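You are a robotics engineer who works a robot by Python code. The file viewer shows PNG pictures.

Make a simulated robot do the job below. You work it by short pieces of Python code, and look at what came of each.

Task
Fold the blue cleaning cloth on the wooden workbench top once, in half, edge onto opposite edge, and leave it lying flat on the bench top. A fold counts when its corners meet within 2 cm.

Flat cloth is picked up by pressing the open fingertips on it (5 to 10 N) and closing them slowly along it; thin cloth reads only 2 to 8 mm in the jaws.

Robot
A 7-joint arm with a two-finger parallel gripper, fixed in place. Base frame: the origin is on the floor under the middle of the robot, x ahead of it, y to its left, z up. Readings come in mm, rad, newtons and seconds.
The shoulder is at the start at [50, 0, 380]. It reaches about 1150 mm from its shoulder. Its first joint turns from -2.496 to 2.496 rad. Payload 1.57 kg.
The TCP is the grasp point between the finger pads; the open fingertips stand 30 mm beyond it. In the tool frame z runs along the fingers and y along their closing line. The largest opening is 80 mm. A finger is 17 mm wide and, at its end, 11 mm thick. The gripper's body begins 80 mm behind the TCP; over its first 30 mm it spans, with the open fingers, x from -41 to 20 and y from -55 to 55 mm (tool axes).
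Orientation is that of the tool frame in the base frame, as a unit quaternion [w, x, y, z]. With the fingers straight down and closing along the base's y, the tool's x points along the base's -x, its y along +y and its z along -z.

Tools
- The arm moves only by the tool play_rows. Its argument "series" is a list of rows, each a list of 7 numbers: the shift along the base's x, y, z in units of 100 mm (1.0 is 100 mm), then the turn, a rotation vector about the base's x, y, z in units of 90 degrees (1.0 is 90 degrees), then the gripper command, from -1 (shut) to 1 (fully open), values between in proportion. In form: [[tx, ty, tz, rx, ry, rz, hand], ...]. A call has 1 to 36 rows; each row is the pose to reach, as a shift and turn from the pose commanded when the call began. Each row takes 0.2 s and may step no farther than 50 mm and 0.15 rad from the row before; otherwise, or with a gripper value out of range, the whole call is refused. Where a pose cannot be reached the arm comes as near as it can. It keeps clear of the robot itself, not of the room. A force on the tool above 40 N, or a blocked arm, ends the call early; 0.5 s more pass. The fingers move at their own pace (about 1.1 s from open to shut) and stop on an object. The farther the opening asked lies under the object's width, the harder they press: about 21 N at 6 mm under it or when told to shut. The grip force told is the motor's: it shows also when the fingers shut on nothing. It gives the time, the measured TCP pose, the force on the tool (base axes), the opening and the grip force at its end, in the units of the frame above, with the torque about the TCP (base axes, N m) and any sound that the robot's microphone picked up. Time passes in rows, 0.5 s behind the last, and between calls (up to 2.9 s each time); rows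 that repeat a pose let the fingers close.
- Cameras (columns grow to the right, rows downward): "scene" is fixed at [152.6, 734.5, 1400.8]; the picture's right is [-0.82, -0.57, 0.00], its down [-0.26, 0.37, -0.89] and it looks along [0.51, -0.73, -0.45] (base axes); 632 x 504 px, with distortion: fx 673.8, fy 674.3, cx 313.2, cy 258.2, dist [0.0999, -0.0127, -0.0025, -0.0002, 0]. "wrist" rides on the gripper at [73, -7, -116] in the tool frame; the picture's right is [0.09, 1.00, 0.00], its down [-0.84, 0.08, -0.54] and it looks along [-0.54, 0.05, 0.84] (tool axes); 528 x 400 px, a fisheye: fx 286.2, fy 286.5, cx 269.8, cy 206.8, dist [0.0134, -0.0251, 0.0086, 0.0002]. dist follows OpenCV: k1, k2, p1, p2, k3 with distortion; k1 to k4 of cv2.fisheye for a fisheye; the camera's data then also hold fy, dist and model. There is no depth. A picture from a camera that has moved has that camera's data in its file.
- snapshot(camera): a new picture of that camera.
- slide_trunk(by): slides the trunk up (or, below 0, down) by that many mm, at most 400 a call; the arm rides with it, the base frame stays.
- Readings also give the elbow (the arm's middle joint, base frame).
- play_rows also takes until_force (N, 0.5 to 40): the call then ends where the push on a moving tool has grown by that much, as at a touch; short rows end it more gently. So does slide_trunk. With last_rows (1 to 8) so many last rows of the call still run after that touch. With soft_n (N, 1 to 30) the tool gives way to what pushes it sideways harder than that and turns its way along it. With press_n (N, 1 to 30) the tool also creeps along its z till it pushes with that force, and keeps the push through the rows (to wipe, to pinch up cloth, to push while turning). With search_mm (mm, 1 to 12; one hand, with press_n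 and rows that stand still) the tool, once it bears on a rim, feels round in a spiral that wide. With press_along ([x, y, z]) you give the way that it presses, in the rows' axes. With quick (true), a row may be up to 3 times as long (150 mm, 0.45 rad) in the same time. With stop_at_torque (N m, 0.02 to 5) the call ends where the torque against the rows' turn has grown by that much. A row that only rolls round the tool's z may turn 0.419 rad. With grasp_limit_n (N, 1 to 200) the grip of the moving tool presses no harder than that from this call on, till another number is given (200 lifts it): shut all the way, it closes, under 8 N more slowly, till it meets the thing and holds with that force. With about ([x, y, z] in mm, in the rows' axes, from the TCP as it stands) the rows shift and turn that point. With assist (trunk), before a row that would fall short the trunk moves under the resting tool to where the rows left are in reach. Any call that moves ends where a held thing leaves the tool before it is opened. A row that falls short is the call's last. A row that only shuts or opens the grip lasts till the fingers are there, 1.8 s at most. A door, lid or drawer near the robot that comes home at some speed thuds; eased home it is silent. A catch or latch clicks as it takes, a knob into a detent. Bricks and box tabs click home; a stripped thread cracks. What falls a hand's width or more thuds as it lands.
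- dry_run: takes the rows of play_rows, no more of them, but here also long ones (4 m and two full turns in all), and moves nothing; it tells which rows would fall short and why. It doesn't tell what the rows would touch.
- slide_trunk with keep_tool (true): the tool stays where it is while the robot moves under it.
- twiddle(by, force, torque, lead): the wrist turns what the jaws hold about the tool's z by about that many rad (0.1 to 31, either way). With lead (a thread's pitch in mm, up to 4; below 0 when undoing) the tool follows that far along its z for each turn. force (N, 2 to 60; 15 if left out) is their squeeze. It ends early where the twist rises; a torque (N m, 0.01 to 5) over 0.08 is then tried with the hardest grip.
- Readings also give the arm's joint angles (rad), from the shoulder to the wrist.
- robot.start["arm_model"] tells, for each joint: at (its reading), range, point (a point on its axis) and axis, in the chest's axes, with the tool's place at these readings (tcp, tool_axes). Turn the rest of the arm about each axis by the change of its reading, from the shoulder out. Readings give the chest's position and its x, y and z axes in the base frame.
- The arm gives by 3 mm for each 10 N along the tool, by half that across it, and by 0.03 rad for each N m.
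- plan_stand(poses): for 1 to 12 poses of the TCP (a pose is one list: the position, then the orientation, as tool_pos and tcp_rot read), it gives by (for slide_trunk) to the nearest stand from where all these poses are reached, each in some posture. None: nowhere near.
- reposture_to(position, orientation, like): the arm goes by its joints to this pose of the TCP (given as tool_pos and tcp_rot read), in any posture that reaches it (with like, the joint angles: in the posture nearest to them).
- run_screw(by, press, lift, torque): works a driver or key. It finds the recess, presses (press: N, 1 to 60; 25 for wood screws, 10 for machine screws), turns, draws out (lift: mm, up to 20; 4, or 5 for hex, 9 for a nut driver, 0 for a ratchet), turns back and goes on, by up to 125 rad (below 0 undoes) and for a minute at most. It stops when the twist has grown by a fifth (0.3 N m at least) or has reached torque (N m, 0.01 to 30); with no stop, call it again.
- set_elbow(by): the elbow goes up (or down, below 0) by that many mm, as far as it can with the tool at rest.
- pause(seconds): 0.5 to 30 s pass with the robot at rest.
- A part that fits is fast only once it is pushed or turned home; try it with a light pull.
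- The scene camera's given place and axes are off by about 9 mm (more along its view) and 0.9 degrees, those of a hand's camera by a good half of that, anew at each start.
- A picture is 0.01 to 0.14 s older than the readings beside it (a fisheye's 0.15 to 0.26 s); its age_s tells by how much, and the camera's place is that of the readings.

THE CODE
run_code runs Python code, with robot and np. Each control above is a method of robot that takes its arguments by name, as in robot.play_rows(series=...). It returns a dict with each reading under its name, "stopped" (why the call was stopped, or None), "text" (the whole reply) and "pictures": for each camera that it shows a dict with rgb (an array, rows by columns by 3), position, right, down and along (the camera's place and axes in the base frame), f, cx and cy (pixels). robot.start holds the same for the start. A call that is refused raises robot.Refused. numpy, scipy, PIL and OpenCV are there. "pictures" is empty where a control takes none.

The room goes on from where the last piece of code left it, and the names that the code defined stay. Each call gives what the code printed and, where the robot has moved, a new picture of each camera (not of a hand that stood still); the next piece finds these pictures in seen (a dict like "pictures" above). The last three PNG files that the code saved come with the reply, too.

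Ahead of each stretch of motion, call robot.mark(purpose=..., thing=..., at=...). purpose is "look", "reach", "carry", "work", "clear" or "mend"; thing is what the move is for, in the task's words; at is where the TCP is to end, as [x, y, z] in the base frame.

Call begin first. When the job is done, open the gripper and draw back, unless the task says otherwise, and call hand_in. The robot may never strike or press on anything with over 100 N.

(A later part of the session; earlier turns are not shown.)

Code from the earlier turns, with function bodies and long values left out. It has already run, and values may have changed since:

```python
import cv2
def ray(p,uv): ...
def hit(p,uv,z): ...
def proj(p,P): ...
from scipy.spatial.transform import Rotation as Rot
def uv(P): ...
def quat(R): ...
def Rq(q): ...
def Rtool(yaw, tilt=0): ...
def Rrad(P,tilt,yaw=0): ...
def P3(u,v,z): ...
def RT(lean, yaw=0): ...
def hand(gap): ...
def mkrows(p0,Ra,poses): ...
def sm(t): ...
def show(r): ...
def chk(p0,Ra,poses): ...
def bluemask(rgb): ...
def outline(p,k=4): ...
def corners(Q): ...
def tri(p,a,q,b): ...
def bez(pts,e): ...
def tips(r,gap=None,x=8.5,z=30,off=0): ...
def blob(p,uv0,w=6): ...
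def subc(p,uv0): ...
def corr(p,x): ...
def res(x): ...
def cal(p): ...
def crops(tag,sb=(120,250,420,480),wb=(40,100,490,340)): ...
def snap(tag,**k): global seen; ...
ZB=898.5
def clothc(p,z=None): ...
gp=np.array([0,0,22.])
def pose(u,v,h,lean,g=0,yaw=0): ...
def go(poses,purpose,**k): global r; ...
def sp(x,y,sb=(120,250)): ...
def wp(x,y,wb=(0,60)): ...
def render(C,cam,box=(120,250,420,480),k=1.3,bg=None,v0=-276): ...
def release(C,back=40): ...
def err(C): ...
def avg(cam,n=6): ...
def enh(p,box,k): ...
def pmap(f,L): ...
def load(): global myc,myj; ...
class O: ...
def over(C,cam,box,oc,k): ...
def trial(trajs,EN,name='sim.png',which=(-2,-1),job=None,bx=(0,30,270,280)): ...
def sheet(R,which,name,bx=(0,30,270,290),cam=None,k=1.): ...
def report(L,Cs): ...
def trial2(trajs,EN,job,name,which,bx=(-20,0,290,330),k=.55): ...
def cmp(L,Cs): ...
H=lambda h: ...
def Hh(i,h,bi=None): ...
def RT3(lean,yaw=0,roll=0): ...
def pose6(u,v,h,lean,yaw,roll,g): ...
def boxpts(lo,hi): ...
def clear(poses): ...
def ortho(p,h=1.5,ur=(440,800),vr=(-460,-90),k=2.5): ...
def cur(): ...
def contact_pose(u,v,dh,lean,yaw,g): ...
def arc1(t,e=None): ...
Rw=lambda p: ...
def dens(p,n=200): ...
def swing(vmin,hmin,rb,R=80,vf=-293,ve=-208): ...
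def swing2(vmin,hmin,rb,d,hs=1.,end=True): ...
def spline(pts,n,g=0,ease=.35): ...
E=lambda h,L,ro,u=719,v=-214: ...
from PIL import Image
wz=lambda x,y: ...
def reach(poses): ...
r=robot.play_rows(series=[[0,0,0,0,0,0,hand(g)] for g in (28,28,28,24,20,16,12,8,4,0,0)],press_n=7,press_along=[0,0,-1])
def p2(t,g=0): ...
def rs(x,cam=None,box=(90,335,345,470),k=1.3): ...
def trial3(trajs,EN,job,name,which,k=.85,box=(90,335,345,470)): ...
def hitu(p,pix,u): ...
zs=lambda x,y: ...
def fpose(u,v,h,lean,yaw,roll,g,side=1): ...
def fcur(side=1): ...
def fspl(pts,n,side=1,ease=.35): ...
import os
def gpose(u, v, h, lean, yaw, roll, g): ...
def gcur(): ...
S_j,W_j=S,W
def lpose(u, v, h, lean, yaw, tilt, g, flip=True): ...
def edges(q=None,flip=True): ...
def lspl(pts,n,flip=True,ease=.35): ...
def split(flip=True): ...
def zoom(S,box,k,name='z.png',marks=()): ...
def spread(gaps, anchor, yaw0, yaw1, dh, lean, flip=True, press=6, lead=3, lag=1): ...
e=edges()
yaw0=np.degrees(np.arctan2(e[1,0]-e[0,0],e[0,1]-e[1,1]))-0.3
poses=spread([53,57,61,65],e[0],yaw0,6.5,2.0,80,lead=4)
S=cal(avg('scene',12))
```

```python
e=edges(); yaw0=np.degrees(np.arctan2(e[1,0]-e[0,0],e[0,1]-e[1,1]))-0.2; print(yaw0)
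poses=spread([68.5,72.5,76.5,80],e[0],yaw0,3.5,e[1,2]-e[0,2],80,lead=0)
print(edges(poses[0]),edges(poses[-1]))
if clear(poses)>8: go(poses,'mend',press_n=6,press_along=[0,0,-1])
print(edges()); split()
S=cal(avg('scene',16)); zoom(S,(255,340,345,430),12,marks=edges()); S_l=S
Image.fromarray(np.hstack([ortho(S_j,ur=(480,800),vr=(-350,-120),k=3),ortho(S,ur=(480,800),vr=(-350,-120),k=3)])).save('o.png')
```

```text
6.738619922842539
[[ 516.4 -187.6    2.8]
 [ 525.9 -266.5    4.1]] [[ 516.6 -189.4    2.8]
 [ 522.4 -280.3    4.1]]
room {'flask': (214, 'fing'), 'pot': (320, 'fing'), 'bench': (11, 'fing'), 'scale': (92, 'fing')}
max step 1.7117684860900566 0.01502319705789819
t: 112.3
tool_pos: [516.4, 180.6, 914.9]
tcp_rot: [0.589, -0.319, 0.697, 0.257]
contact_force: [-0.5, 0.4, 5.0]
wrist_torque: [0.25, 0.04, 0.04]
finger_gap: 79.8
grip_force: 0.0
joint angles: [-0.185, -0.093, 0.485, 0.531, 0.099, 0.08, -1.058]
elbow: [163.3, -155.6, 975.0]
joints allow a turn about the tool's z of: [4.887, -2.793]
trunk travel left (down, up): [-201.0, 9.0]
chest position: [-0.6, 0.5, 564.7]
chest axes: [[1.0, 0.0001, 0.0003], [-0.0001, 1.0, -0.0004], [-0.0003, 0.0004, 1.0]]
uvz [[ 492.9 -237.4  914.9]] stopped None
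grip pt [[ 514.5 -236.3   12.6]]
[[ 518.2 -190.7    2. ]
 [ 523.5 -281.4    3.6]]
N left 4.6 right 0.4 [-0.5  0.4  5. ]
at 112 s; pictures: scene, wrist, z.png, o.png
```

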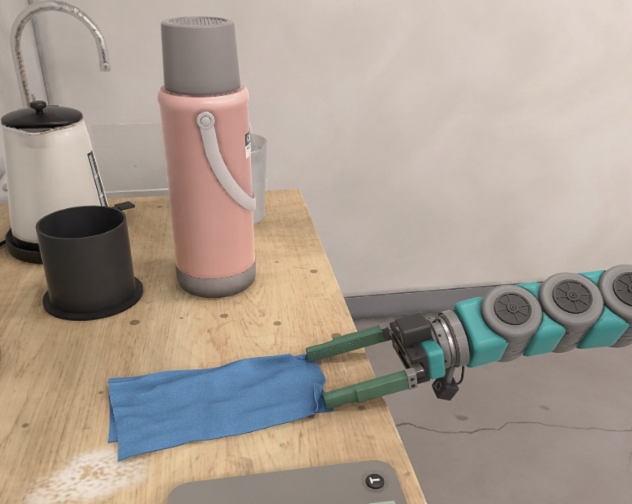

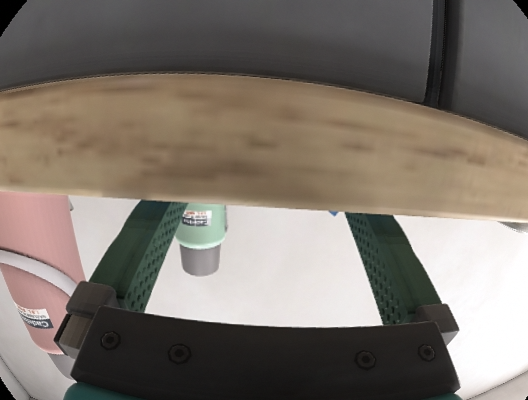

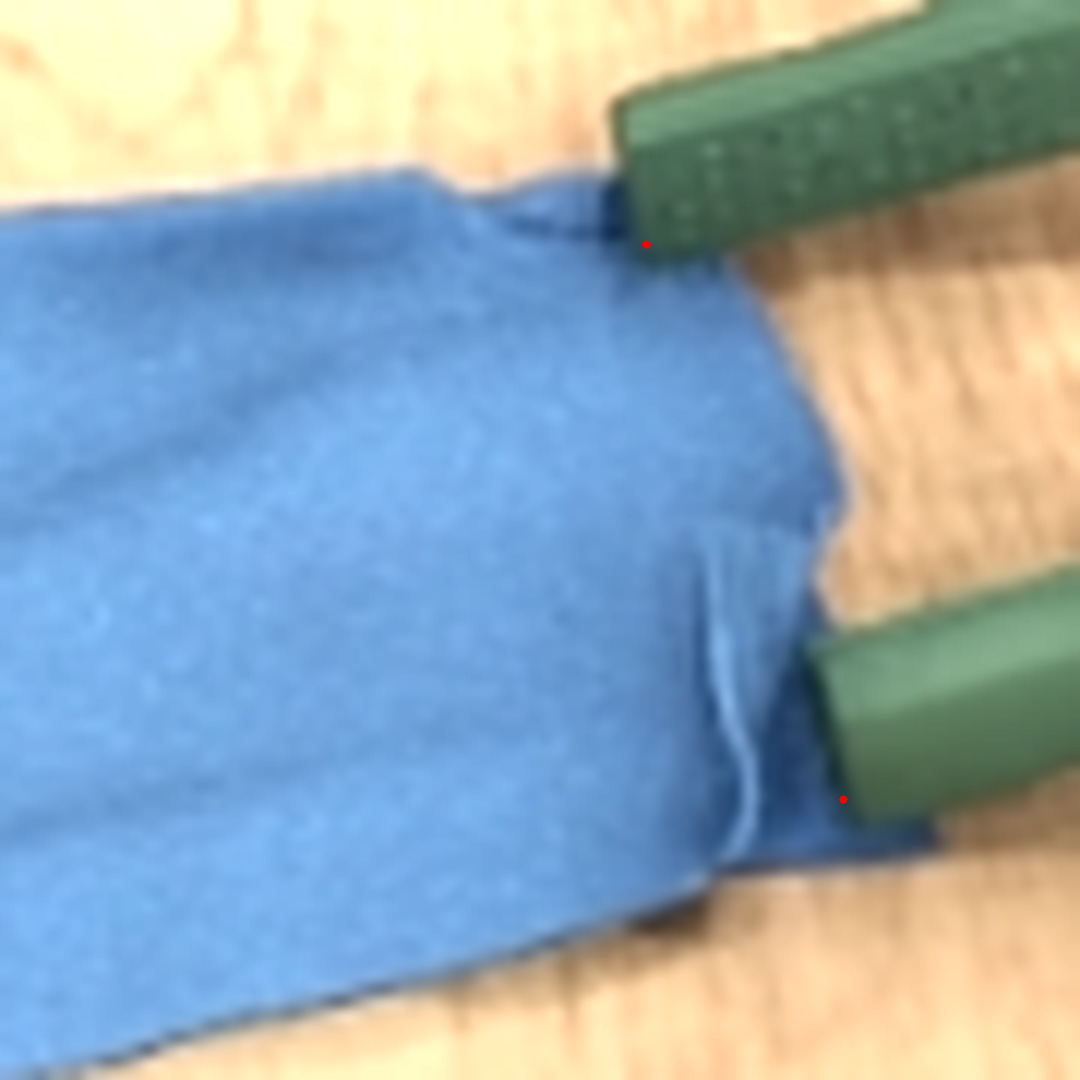

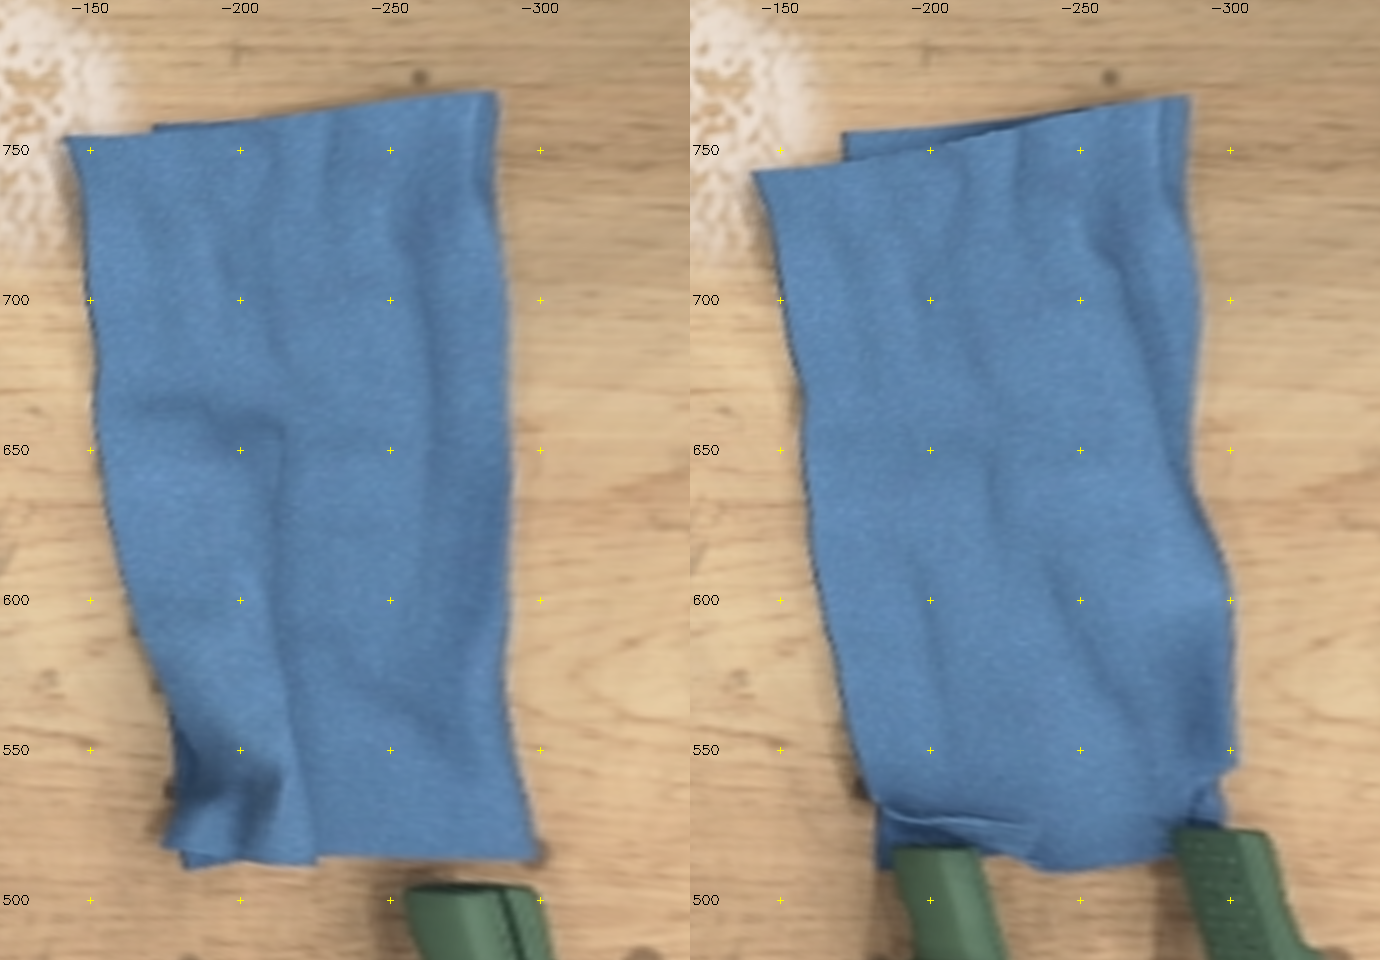

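```python
c=cur(); print(c)
P,R,g=contact_pose(706,-191,24,58,7,80); e=uv(P+R@gp)[0]-[0,0,ZB]; print(e)
first=[pose6(c[0]-du,c[1],c[2]+dh,80,3.5,-181,80) for du,dh in ((0,4),(3,11),(8,22))]
rest=spline([(c[0]-8,c[1],c[2]+22,80,3.5,-181),(512,-232,70,76,4,-160),(560,-218,105,68,5,-115),(630,-203,100,62,6,-60),(682,-194,66,59,7,-14),(*e,58,7,0)],27,g=80,ease=.2)
poses=first+rest
# lowest finger point along the way
print([int((uv(P+np.array([[x,y,30] for x in(-8.5,8.5) for y in (-51,51)])@R.T)[:,2]-ZB).min()) for P,R,g in poses])
print([int(uv(P+R@gp)[0][0]) for P,R,g in poses])
clear(poses); chk(np.array(r['tool_pos']),Rq(r['tcp_rot']),poses); print(reach(poses+[contact_pose(745,-191,0,58,7,80)]))
```

```text
[ 514.5 -236.3   12.6]
[ 703.7 -191.3   37.4]
[5, 12, 23, 31, 36, 40, 43, 46, 49, 52, 54, 56, 55, 54, 54, 54, 53, 52, 52, 53, 53, 53, 52, 50, 48, 45, 42, 37, 32, 26]
[514, 511, 506, 506, 508, 509, 512, 516, 522, 530, 539, 549, 558, 568, 577, 588, 598, 609, 619, 629, 638, 647, 655, 663, 671, 678, 685, 692, 698, 703]
room {'flask': (177, 'body'), 'pot': (207, 'fing'), 'bench': (14, 'fing'), 'scale': (51, 'fing')}
max step 12.083045973594556 0.13968041328741332
every row is in reach
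at 112 s; pictures: scene, wrist
```

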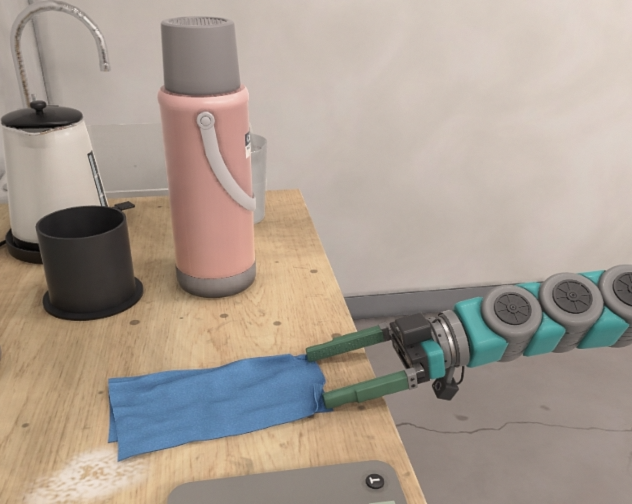

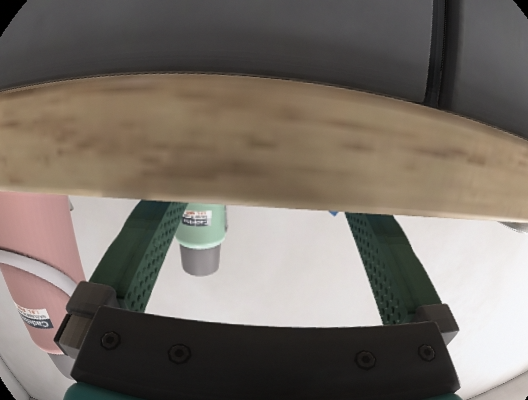

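```python
if clear(poses)>8: go(poses,'mend')
S=cal(avg('scene',16)); W=cal(avg('wrist',8)); S_m,W_m=S,W
Image.fromarray(np.hstack([ortho(S,ur=(480,800),vr=(-350,-110),k=2.9),ortho(W,ur=(480,800),vr=(-350,-110),k=2.9)])).save('o.png')
zoom(S,(255,340,345,430),10)
Image.fromarray(W['rgb']).crop((110,70,450,260)).resize((1360,760),Image.LANCZOS).save('w.png')
```

```text
room {'flask': (177, 'body'), 'pot': (207, 'fing'), 'bench': (14, 'fing'), 'scale': (51, 'fing')}
max step 12.083045973594556 0.13968041328741332
t: 119.1
tool_pos: [623.0, 345.9, 947.5]
tcp_rot: [-0.215, 0.784, 0.386, 0.436]
contact_force: [0.5, 0.0, 0.2]
wrist_torque: [-0.01, 0.01, 0.02]
finger_gap: 79.8
grip_force: 0.0
joint angles: [0.002, 0.079, -0.185, 0.264, 1.079, 0.353, 2.307]
elbow: [258.4, 107.1, 1052.5]
joints allow a turn about the tool's z of: [0.698, -5.585]
trunk travel left (down, up): [-201.0, 9.0]
chest position: [0.5, 0.2, 564.9]
chest axes: [[1.0, 0.0, -0.0013], [0.0, 1.0, -0.0019], [0.0013, 0.0019, 1.0]]
uvz [[ 685.1 -195.9  947.5]] stopped None
grip pt [[ 703.6 -193.5   37.4]]
at 119 s; pictures: scene, wrist, o.png, z.png, w.png
```

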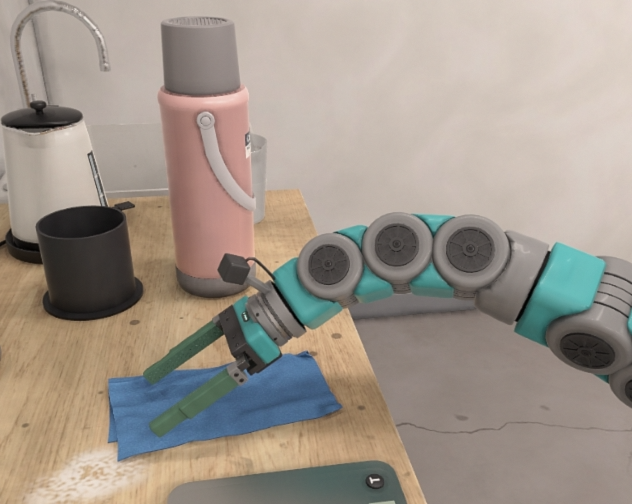

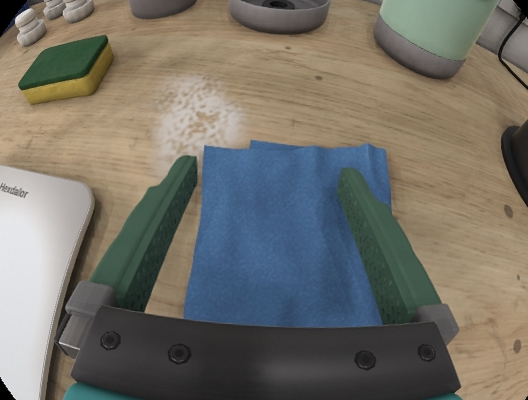

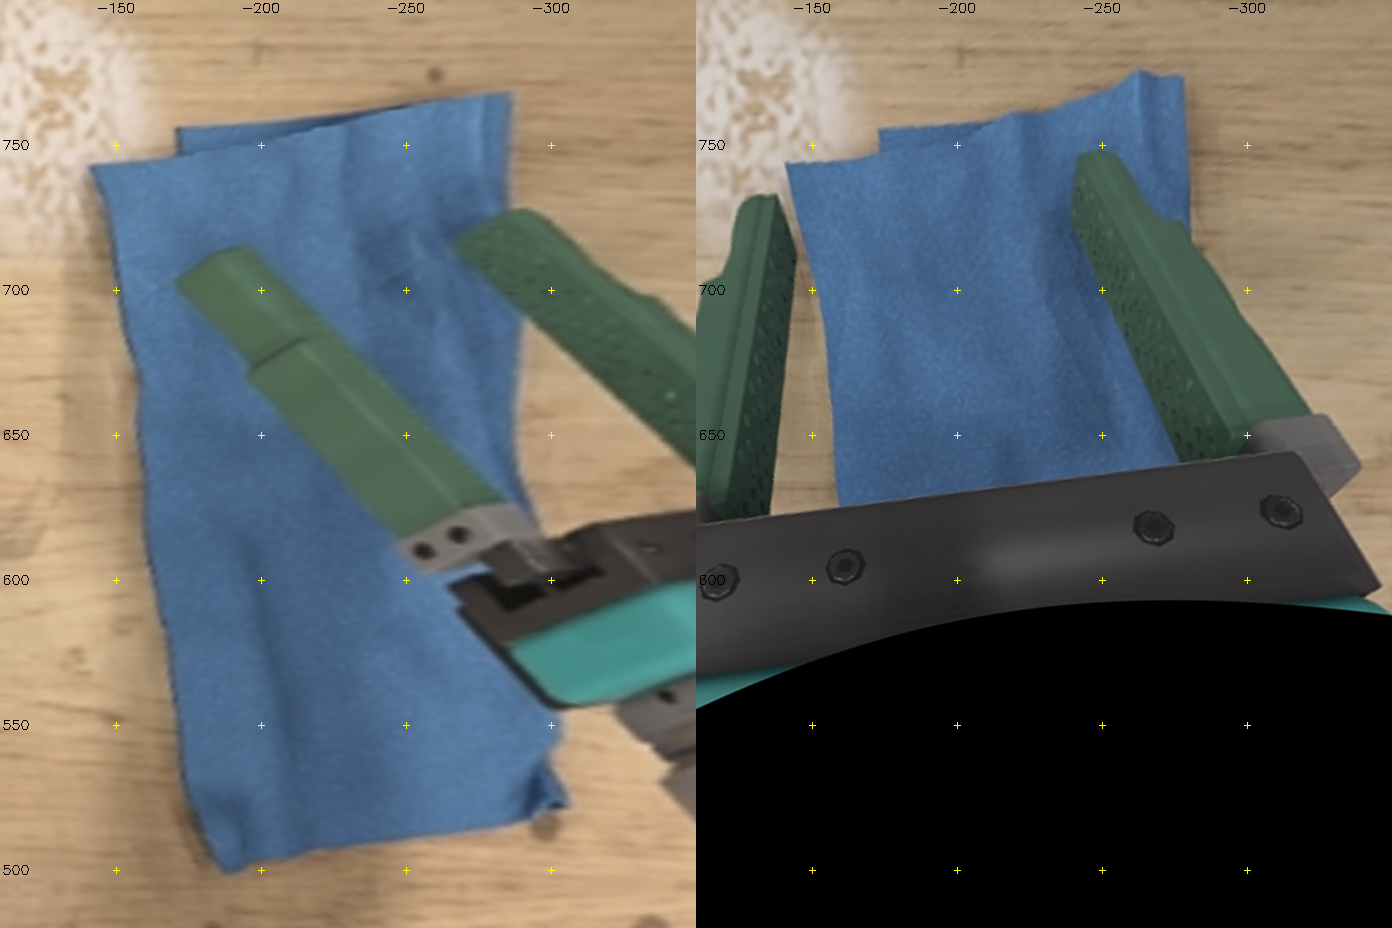

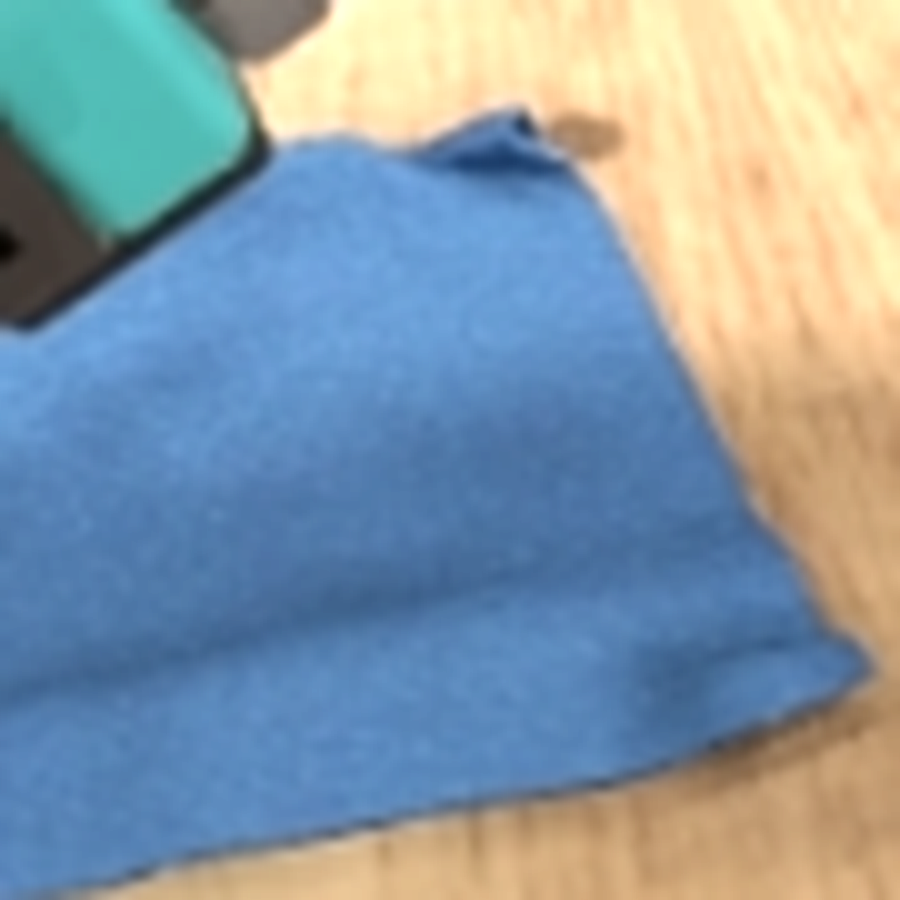

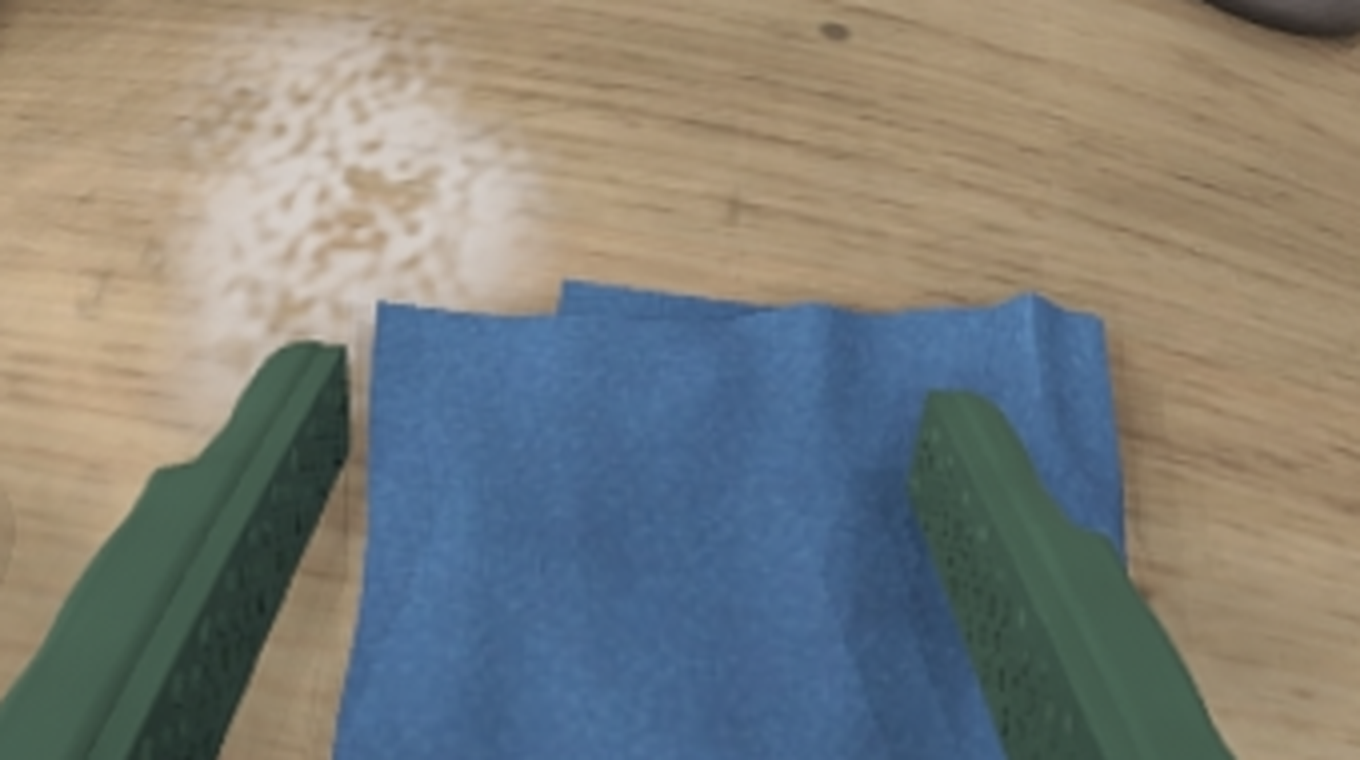

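```python
e=edges(flip=False); print(e)
tilt=np.degrees(0.8/91)
key=[(*e[0],58,7,0,80),(722,-146.5,21,58,7.4,tilt,80),(733.5,-145.8,15,58,7.6,tilt,80),(735,-145.6,9,58,7.6,tilt,80)]
poses=lspl(key,7,flip=False,ease=.1)+[lpose(735,-145.6,h,58,7.6,tilt,80,False) for h in (6.5,4.5,3,1.5,0,-1.5)]
print(edges(poses[-3],False))
if clear(poses)>8: go(poses,'mend',until_force=3)
print(edges(flip=False)); split(False)
S=cal(avg('scene',8)); W=cal(avg('wrist',4))
zoom(S,(85,355,205,475),9,marks=edges(flip=False))
Image.fromarray(W['rgb']).crop((110,100,450,260)).resize((1360,640),Image.LANCZOS).save('w.png')
```

```text
[[ 700.1 -148.2   26. ]
 [ 711.8 -238.2   25.9]]
[[ 735.  -145.6    1.5]
 [ 747.5 -235.7    2.2]]
room {'flask': (186, 'body'), 'pot': (193, 'fing'), 'bench': (24, 'fing'), 'scale': (51, 'fing')}
max step 7.298530799874118 0.005944557352729335
t: 122.5
tool_pos: [646.0, 373.9, 925.4]
tcp_rot: [-0.211, 0.782, 0.392, 0.436]
contact_force: [0.7, -0.4, 1.6]
wrist_torque: [0.05, 0.0, 0.0]
finger_gap: 79.8
grip_force: 0.0
joint angles: [-0.009, 0.108, -0.208, 0.243, 1.073, 0.337, 2.334]
elbow: [286.8, 121.9, 1034.5]
joints allow a turn about the tool's z of: [0.524, -5.411]
trunk travel left (down, up): [-201.0, 9.0]
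chest position: [0.5, 0.2, 564.9]
chest axes: [[1.0, 0.0, -0.0013], [0.0, 1.0, -0.0019], [0.0013, 0.0019, 1.0]]
stopped in row 12: the force on the tool changed by as much as was asked; the commanded pose now lies on the row's line, as far along as the tool got
uvz [[ 721.2 -192.4  925.4]] stopped stopped in row 12: the force on the tool changed by as much as was asked; the commanded pose now lies on the row's line, as far along as the tool got
grip pt [[ 739.7 -190.    15.2]]
[[ 735.7 -144.8    3.2]
 [ 748.2 -234.8    4.3]]
N left 1.3 right 0.3 [ 0.7 -0.4  1.6]
at 122 s; pictures: scene, wrist, z.png, w.png
```

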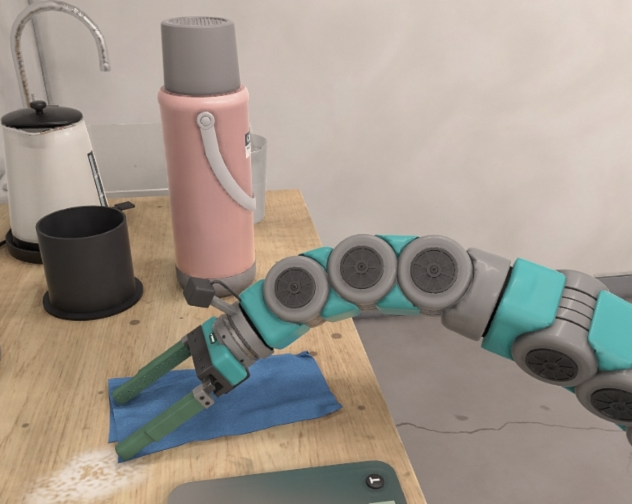

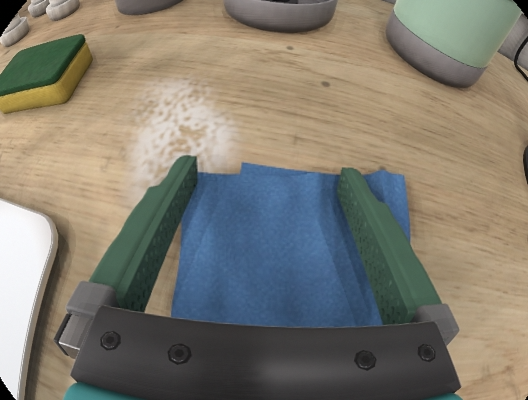

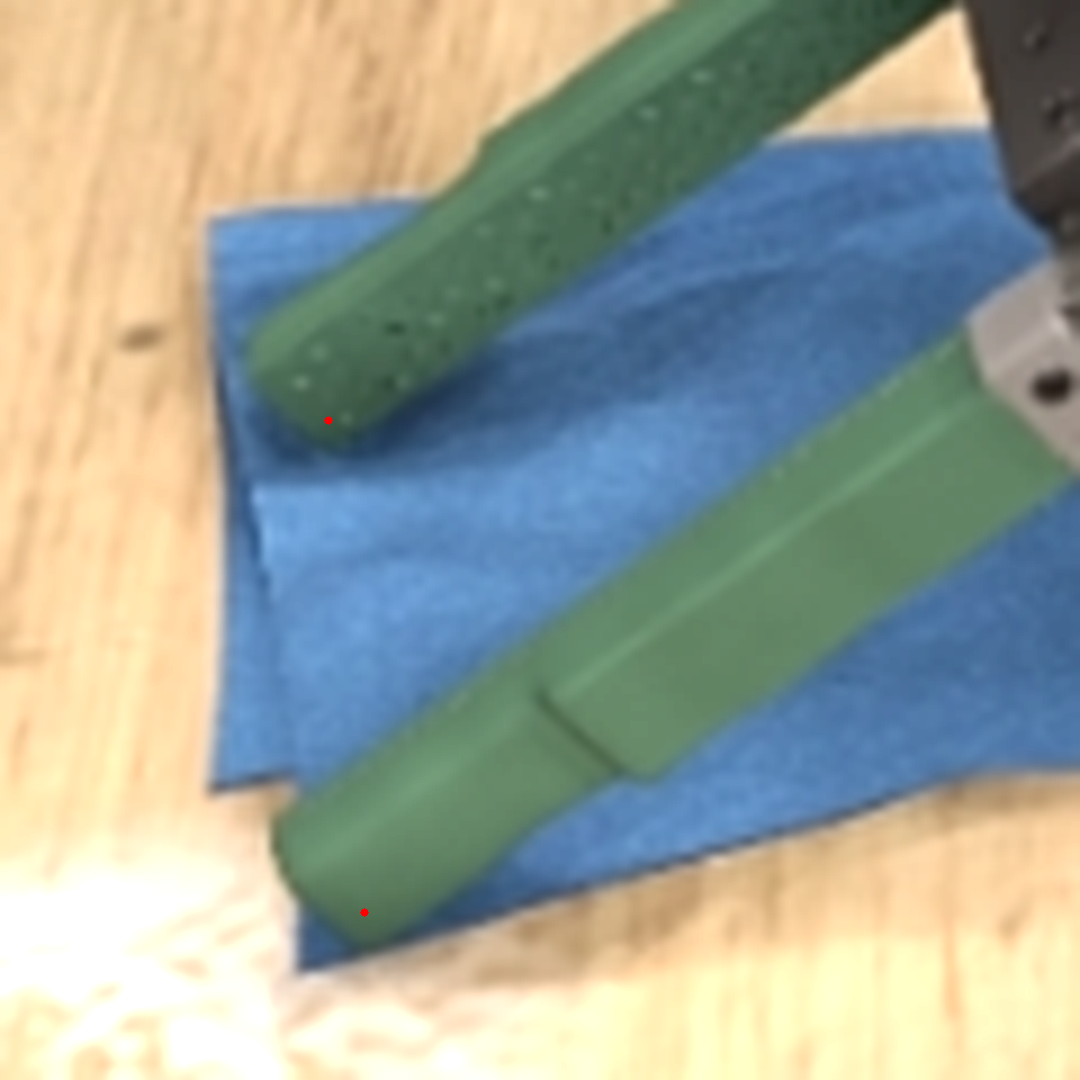

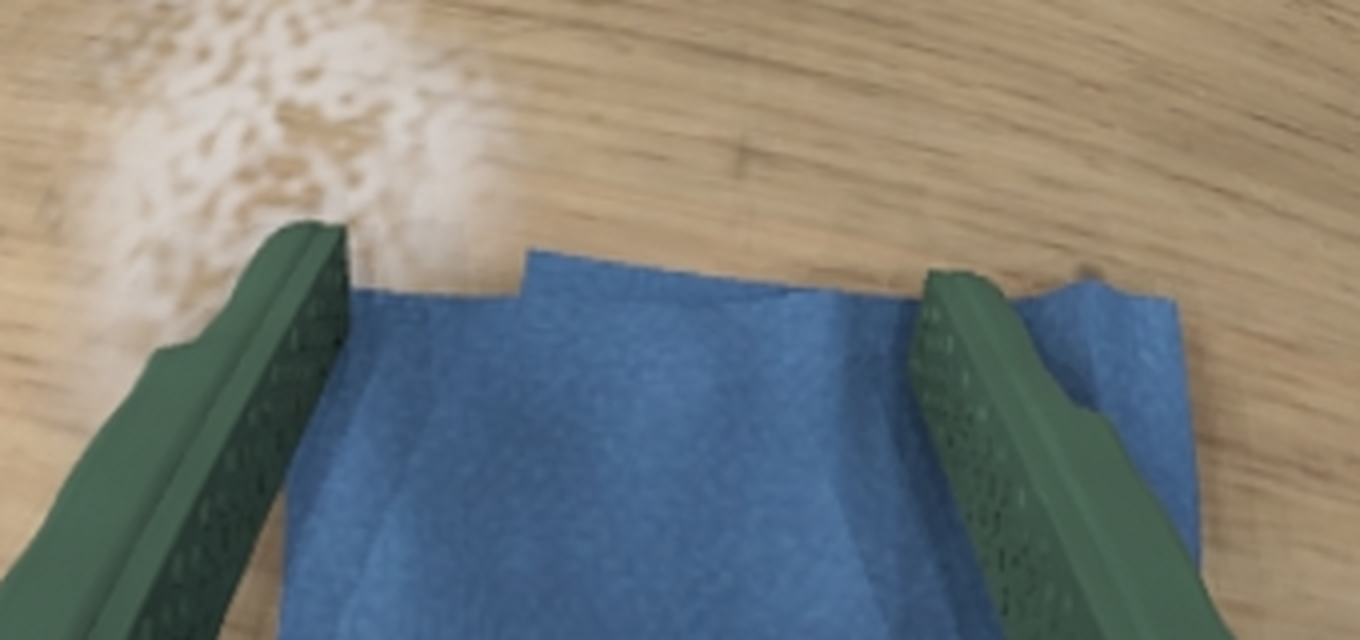

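```python
def twopose(L,Rr,lean,flip=False):
    L=np.array(L,float); Rr=np.array(Rr,float); d=Rr-L; sp_=np.linalg.norm(d); best=None
    from scipy.optimize import least_squares
    f=lambda x:(edges(lpose(*L,lean,x[0],x[1],sp_-11,flip),flip)[1]-Rr)
    x=least_squares(f,[0,0]).x; return lpose(*L,lean,x[0],x[1],sp_-11,flip)
def lagged(ps,lead=0,lag=1):
    ps=[ps[0]]*lead+ps[1:]; gs=[p[2] for p in ps]+[ps[-1][2]]*lag; ms=[ps[0]]*0+ps
    return ps,gs
e=edges(flip=False); L0=e[0].copy(); R0=e[1].copy(); R0[2]=L0[2]+0.6
L1=L0+[10,-23.5,0]
path=[twopose(L0+(L1-L0)*t,R0,58) for t in np.linspace(0,1,7)]
arm=[path[0]]*4+path[1:]; gs=[80]*3+[p[2] for p in path[1:]]+[path[-1][2]]
poses=[(a[0],a[1],g) for a,g in zip(arm,gs)]; print(np.round(gs,1))
if clear(poses)>8: go(poses,'mend',press_n=6,press_along=[0,0,-1])
print(edges(flip=False)); split(False)
def look(zb=(85,355,205,475),k=9,wbx=(110,100,450,260)):
    global S,W
    S=cal(avg('scene',12)); W=cal(avg('wrist',6))
    Image.fromarray(np.hstack([ortho(S,ur=(480,800),vr=(-350,-110),k=2.9),ortho(W,ur=(480,800),vr=(-350,-110),k=2.9)])).save('o.png')
    zoom(S,zb,k)
    Image.fromarray(W['rgb']).crop(wbx).resize(((wbx[2]-wbx[0])*4,(wbx[3]-wbx[1])*4),Image.LANCZOS).save('w.png')
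look()
```

```text
[80.  80.  80.  75.7 71.6 67.5 63.5 59.5 55.5 55.5]
Traceback (most recent call last):
  File "code114", line 14, in <module>
    if clear(poses)>8: go(poses,'mend',press_n=6,press_along=[0,0,-1])
       ~~~~~^^^^^^^
  File "code56", line 16, in clear
    Q=uv(P+X@R.T)-[0,0,ZB]
         ~^~~~~~
ValueError: operands could not be broadcast together with shapes (3,) (54,)
at 122 s; pictures: none, as the robot has not moved
```

```python
print(Rq(r['tcp_rot']))
```

```text
[[ 0.3  0.8  0.5]
 [ 0.4 -0.6  0.7]
 [ 0.8  0.  -0.5]]
at 122 s; pictures: none, as the robot has not moved
```

```python
R0=np.diag([-1.,1,-1])
e=edges(flip=False); q=twopose(e[0],e[1],58)
dp=np.linalg.norm(q[0]-r['tool_pos']); da=Rot.from_matrix(q[1]@Rq(r['tcp_rot']).T).magnitude(); print(dp,da); assert dp<1.5 and da<.03
eL=e[0].copy(); eR=e[1].copy(); eR[2]=eL[2]+0.6
eL1=eL+[10,-23.5,0]
path=[twopose(eL+(eL1-eL)*t,eR,58) for t in np.linspace(0,1,7)]
arm=[path[0]]*4+path[1:]; gs=[80]*3+[p[2] for p in path[1:]]+[path[-1][2]]
poses=[(a[0],a[1],g) for a,g in zip(arm,gs)]; print(np.round(gs,1),edges(path[-1],False))
if clear(poses)>8: go(poses,'mend',press_n=6,press_along=[0,0,-1])
print(edges(flip=False)); split(False)
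def look(zb=(85,355,205,475),k=9,wbx=(110,100,450,260)):
    global S,W
    S=cal(avg('scene',12)); W=cal(avg('wrist',6))
    Image.fromarray(np.hstack([ortho(S,ur=(480,800),vr=(-350,-110),k=2.9),ortho(W,ur=(480,800),vr=(-350,-110),k=2.9)])).save('o.png')
    zoom(S,zb,k)
    Image.fromarray(W['rgb']).crop(wbx).resize(((wbx[2]-wbx[0])*4,(wbx[3]-wbx[1])*4),Image.LANCZOS).save('w.png')
look()
```

```text
0.027778166196621372 0.0008908705710782703
[80.  80.  80.  75.7 71.6 67.5 63.5 59.5 55.5 55.5] [[ 745.7 -168.3    3.2]
 [ 748.2 -234.8    3.8]]
room {'flask': (186, 'body'), 'pot': (193, 'fing'), 'bench': (29, 'fing'), 'scale': (51, 'fing')}
max step 1.8640870645237075 0.021605289218314356
t: 125.4
tool_pos: [655.6, 369.3, 925.9]
tcp_rot: [-0.19, 0.8, 0.352, 0.447]
contact_force: [-1.3, 1.1, 6.3]
wrist_torque: [0.09, -0.14, 0.01]
finger_gap: 53.3
grip_force: 0.1
joint angles: [0.01, 0.103, -0.236, 0.243, 1.051, 0.318, 2.44]
elbow: [282.0, 130.7, 1027.5]
joints allow a turn about the tool's z of: [0.524, -5.585]
trunk travel left (down, up): [-201.0, 9.0]
chest position: [0.2, 0.1, 564.9]
chest axes: [[1.0, 0.0001, -0.0007], [-0.0001, 1.0, -0.0018], [0.0007, 0.0018, 1.0]]
uvz [[ 724.7 -202.4  925.9]] stopped None
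grip pt [[ 743.4 -201.9   15.8]]
[[ 744.5 -169.8    4. ]
 [ 746.9 -234.     4.7]]
N left 1.9 right 4.4 [-1.3  1.1  6.3]
at 125 s; pictures: scene, wrist, o.png, z.png, w.png
```

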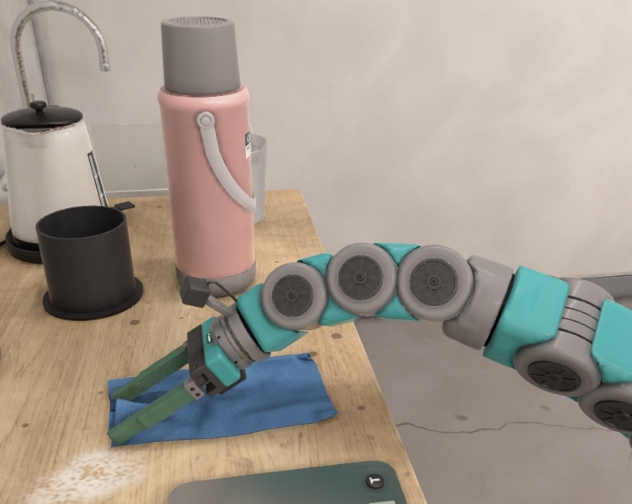

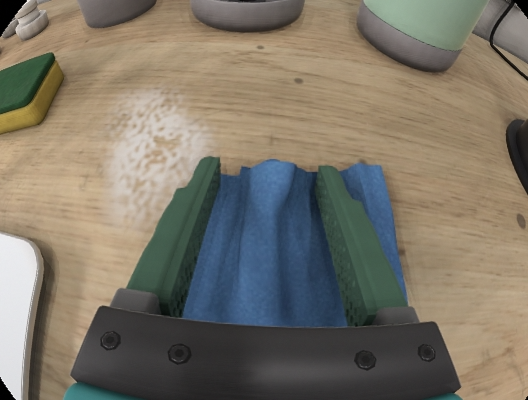

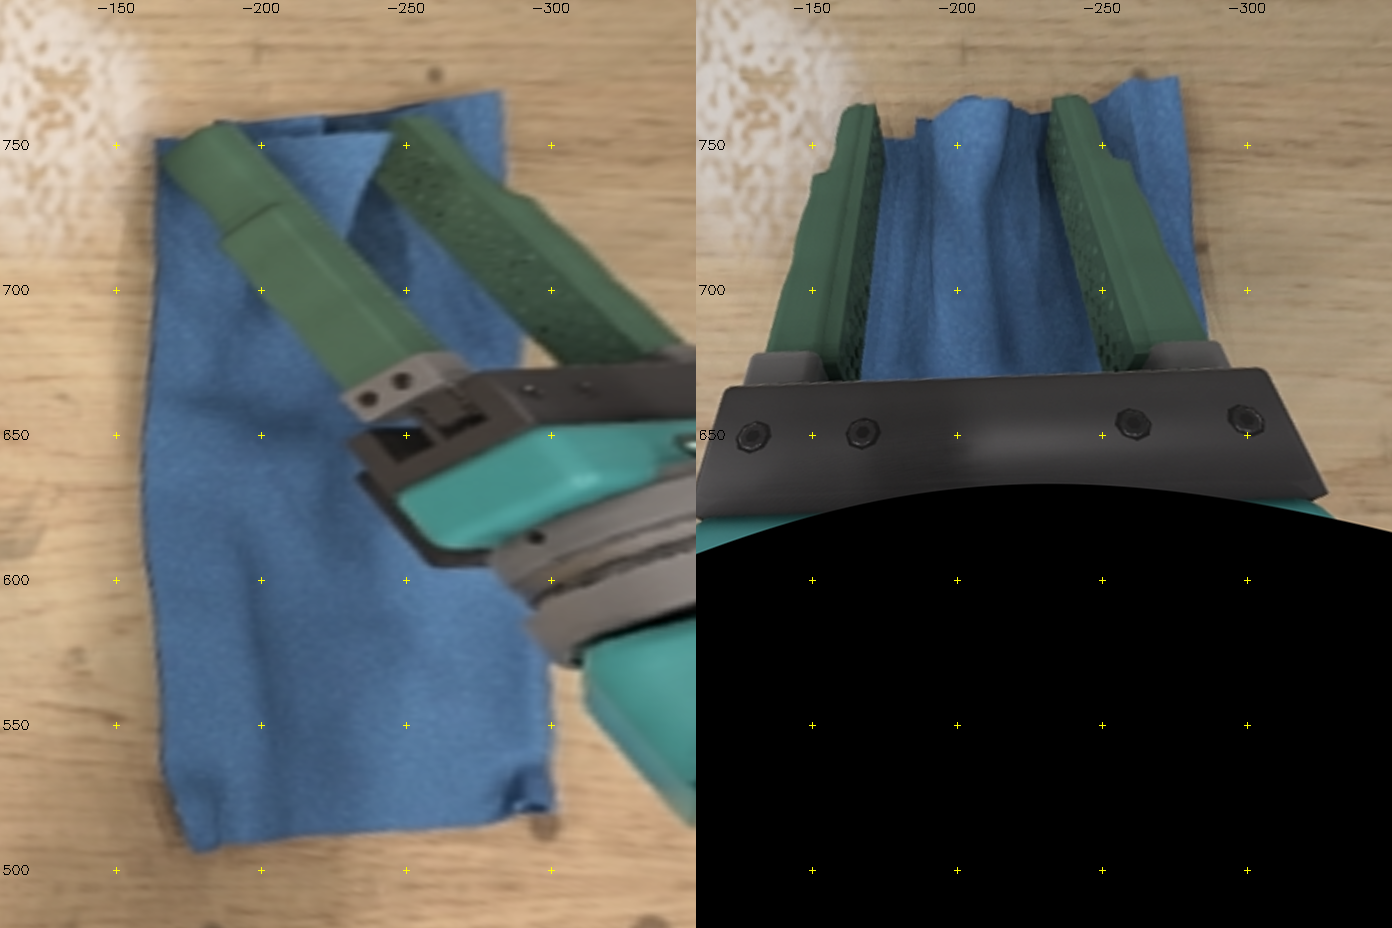

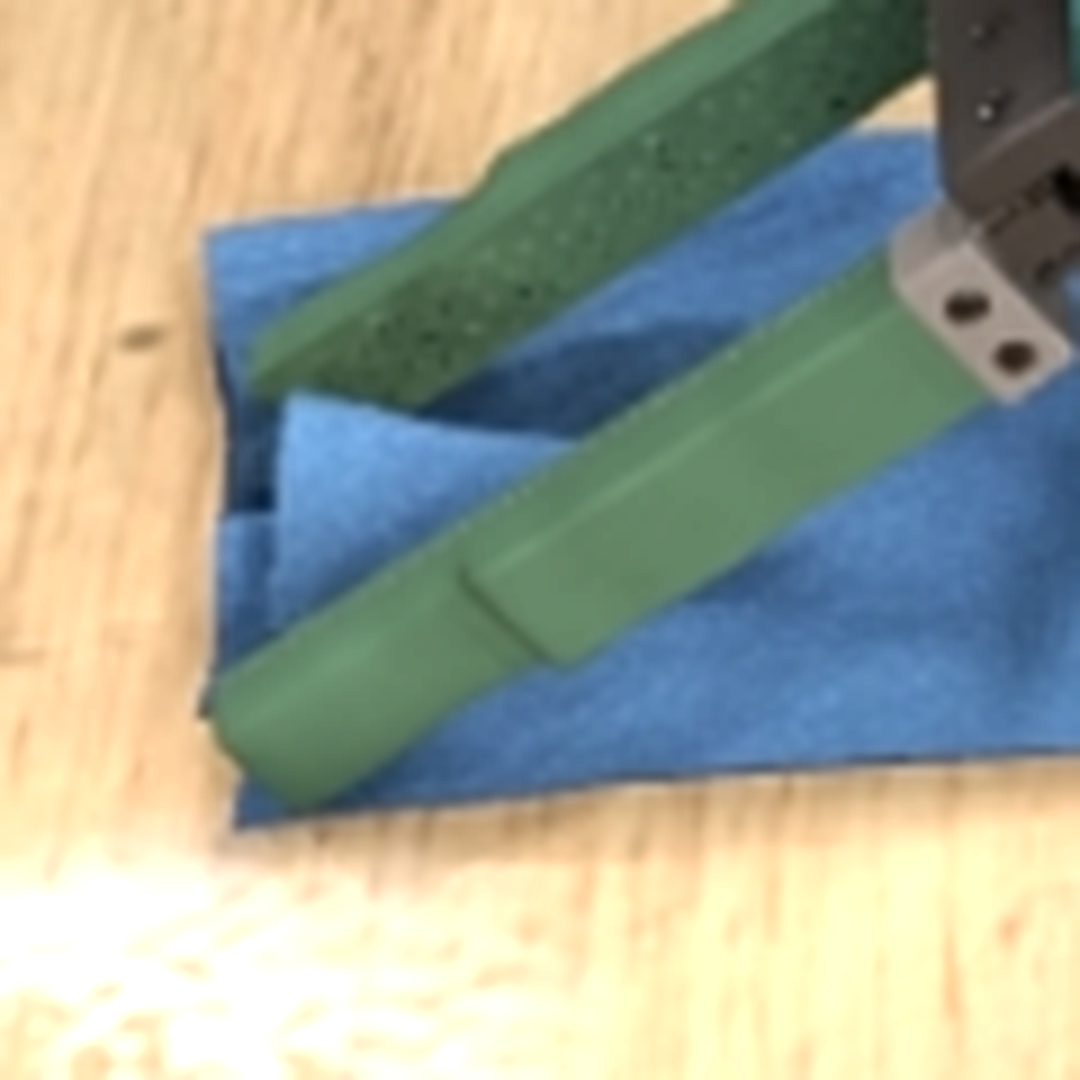

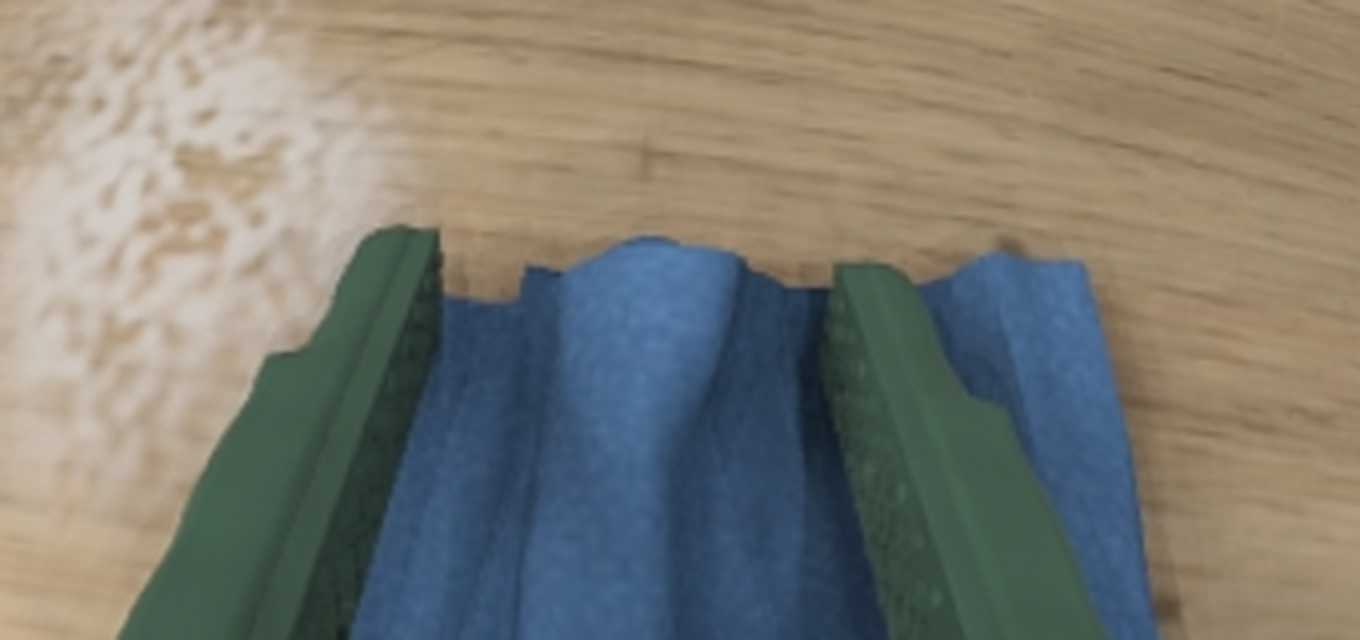

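```python
S_n,W_n=S,W
e=edges(flip=False)
poses=[twopose(e[0]+[0,0,d],[e[1,0],e[1,1],e[0,2]+d+0.3],58) for d in (3,8,13,15)]
poses=[(p[0],p[1],55.5) for p in poses]
if clear(poses)>8: go(poses,'mend')
print(edges(flip=False)); look()
```

```text
room {'flask': (186, 'body'), 'pot': (197, 'fing'), 'bench': (33, 'fing'), 'scale': (62, 'body')}
max step 5.0 0.006387279749336319
t: 126.8
tool_pos: [657.6, 369.7, 938.2]
tcp_rot: [-0.191, 0.802, 0.348, 0.446]
contact_force: [0.1, 0.4, -0.6]
wrist_torque: [-0.02, -0.02, -0.01]
finger_gap: 55.3
grip_force: 0.0
joint angles: [0.033, 0.106, -0.237, 0.225, 1.028, 0.33, 2.498]
elbow: [284.4, 129.0, 1035.6]
joints allow a turn about the tool's z of: [0.349, -5.585]
trunk travel left (down, up): [-201.0, 9.0]
chest position: [0.6, 0.2, 564.9]
chest axes: [[1.0, 0.0, -0.0014], [0.0, 1.0, -0.002], [0.0014, 0.002, 1.0]]
uvz [[ 726.4 -203.6  938.2]] stopped None
grip pt [[ 745.1 -203.    28.1]]
[[ 746.3 -169.9   16.5]
 [ 748.4 -236.2   16.7]]
at 127 s; pictures: scene, wrist, o.png, z.png, w.png
```

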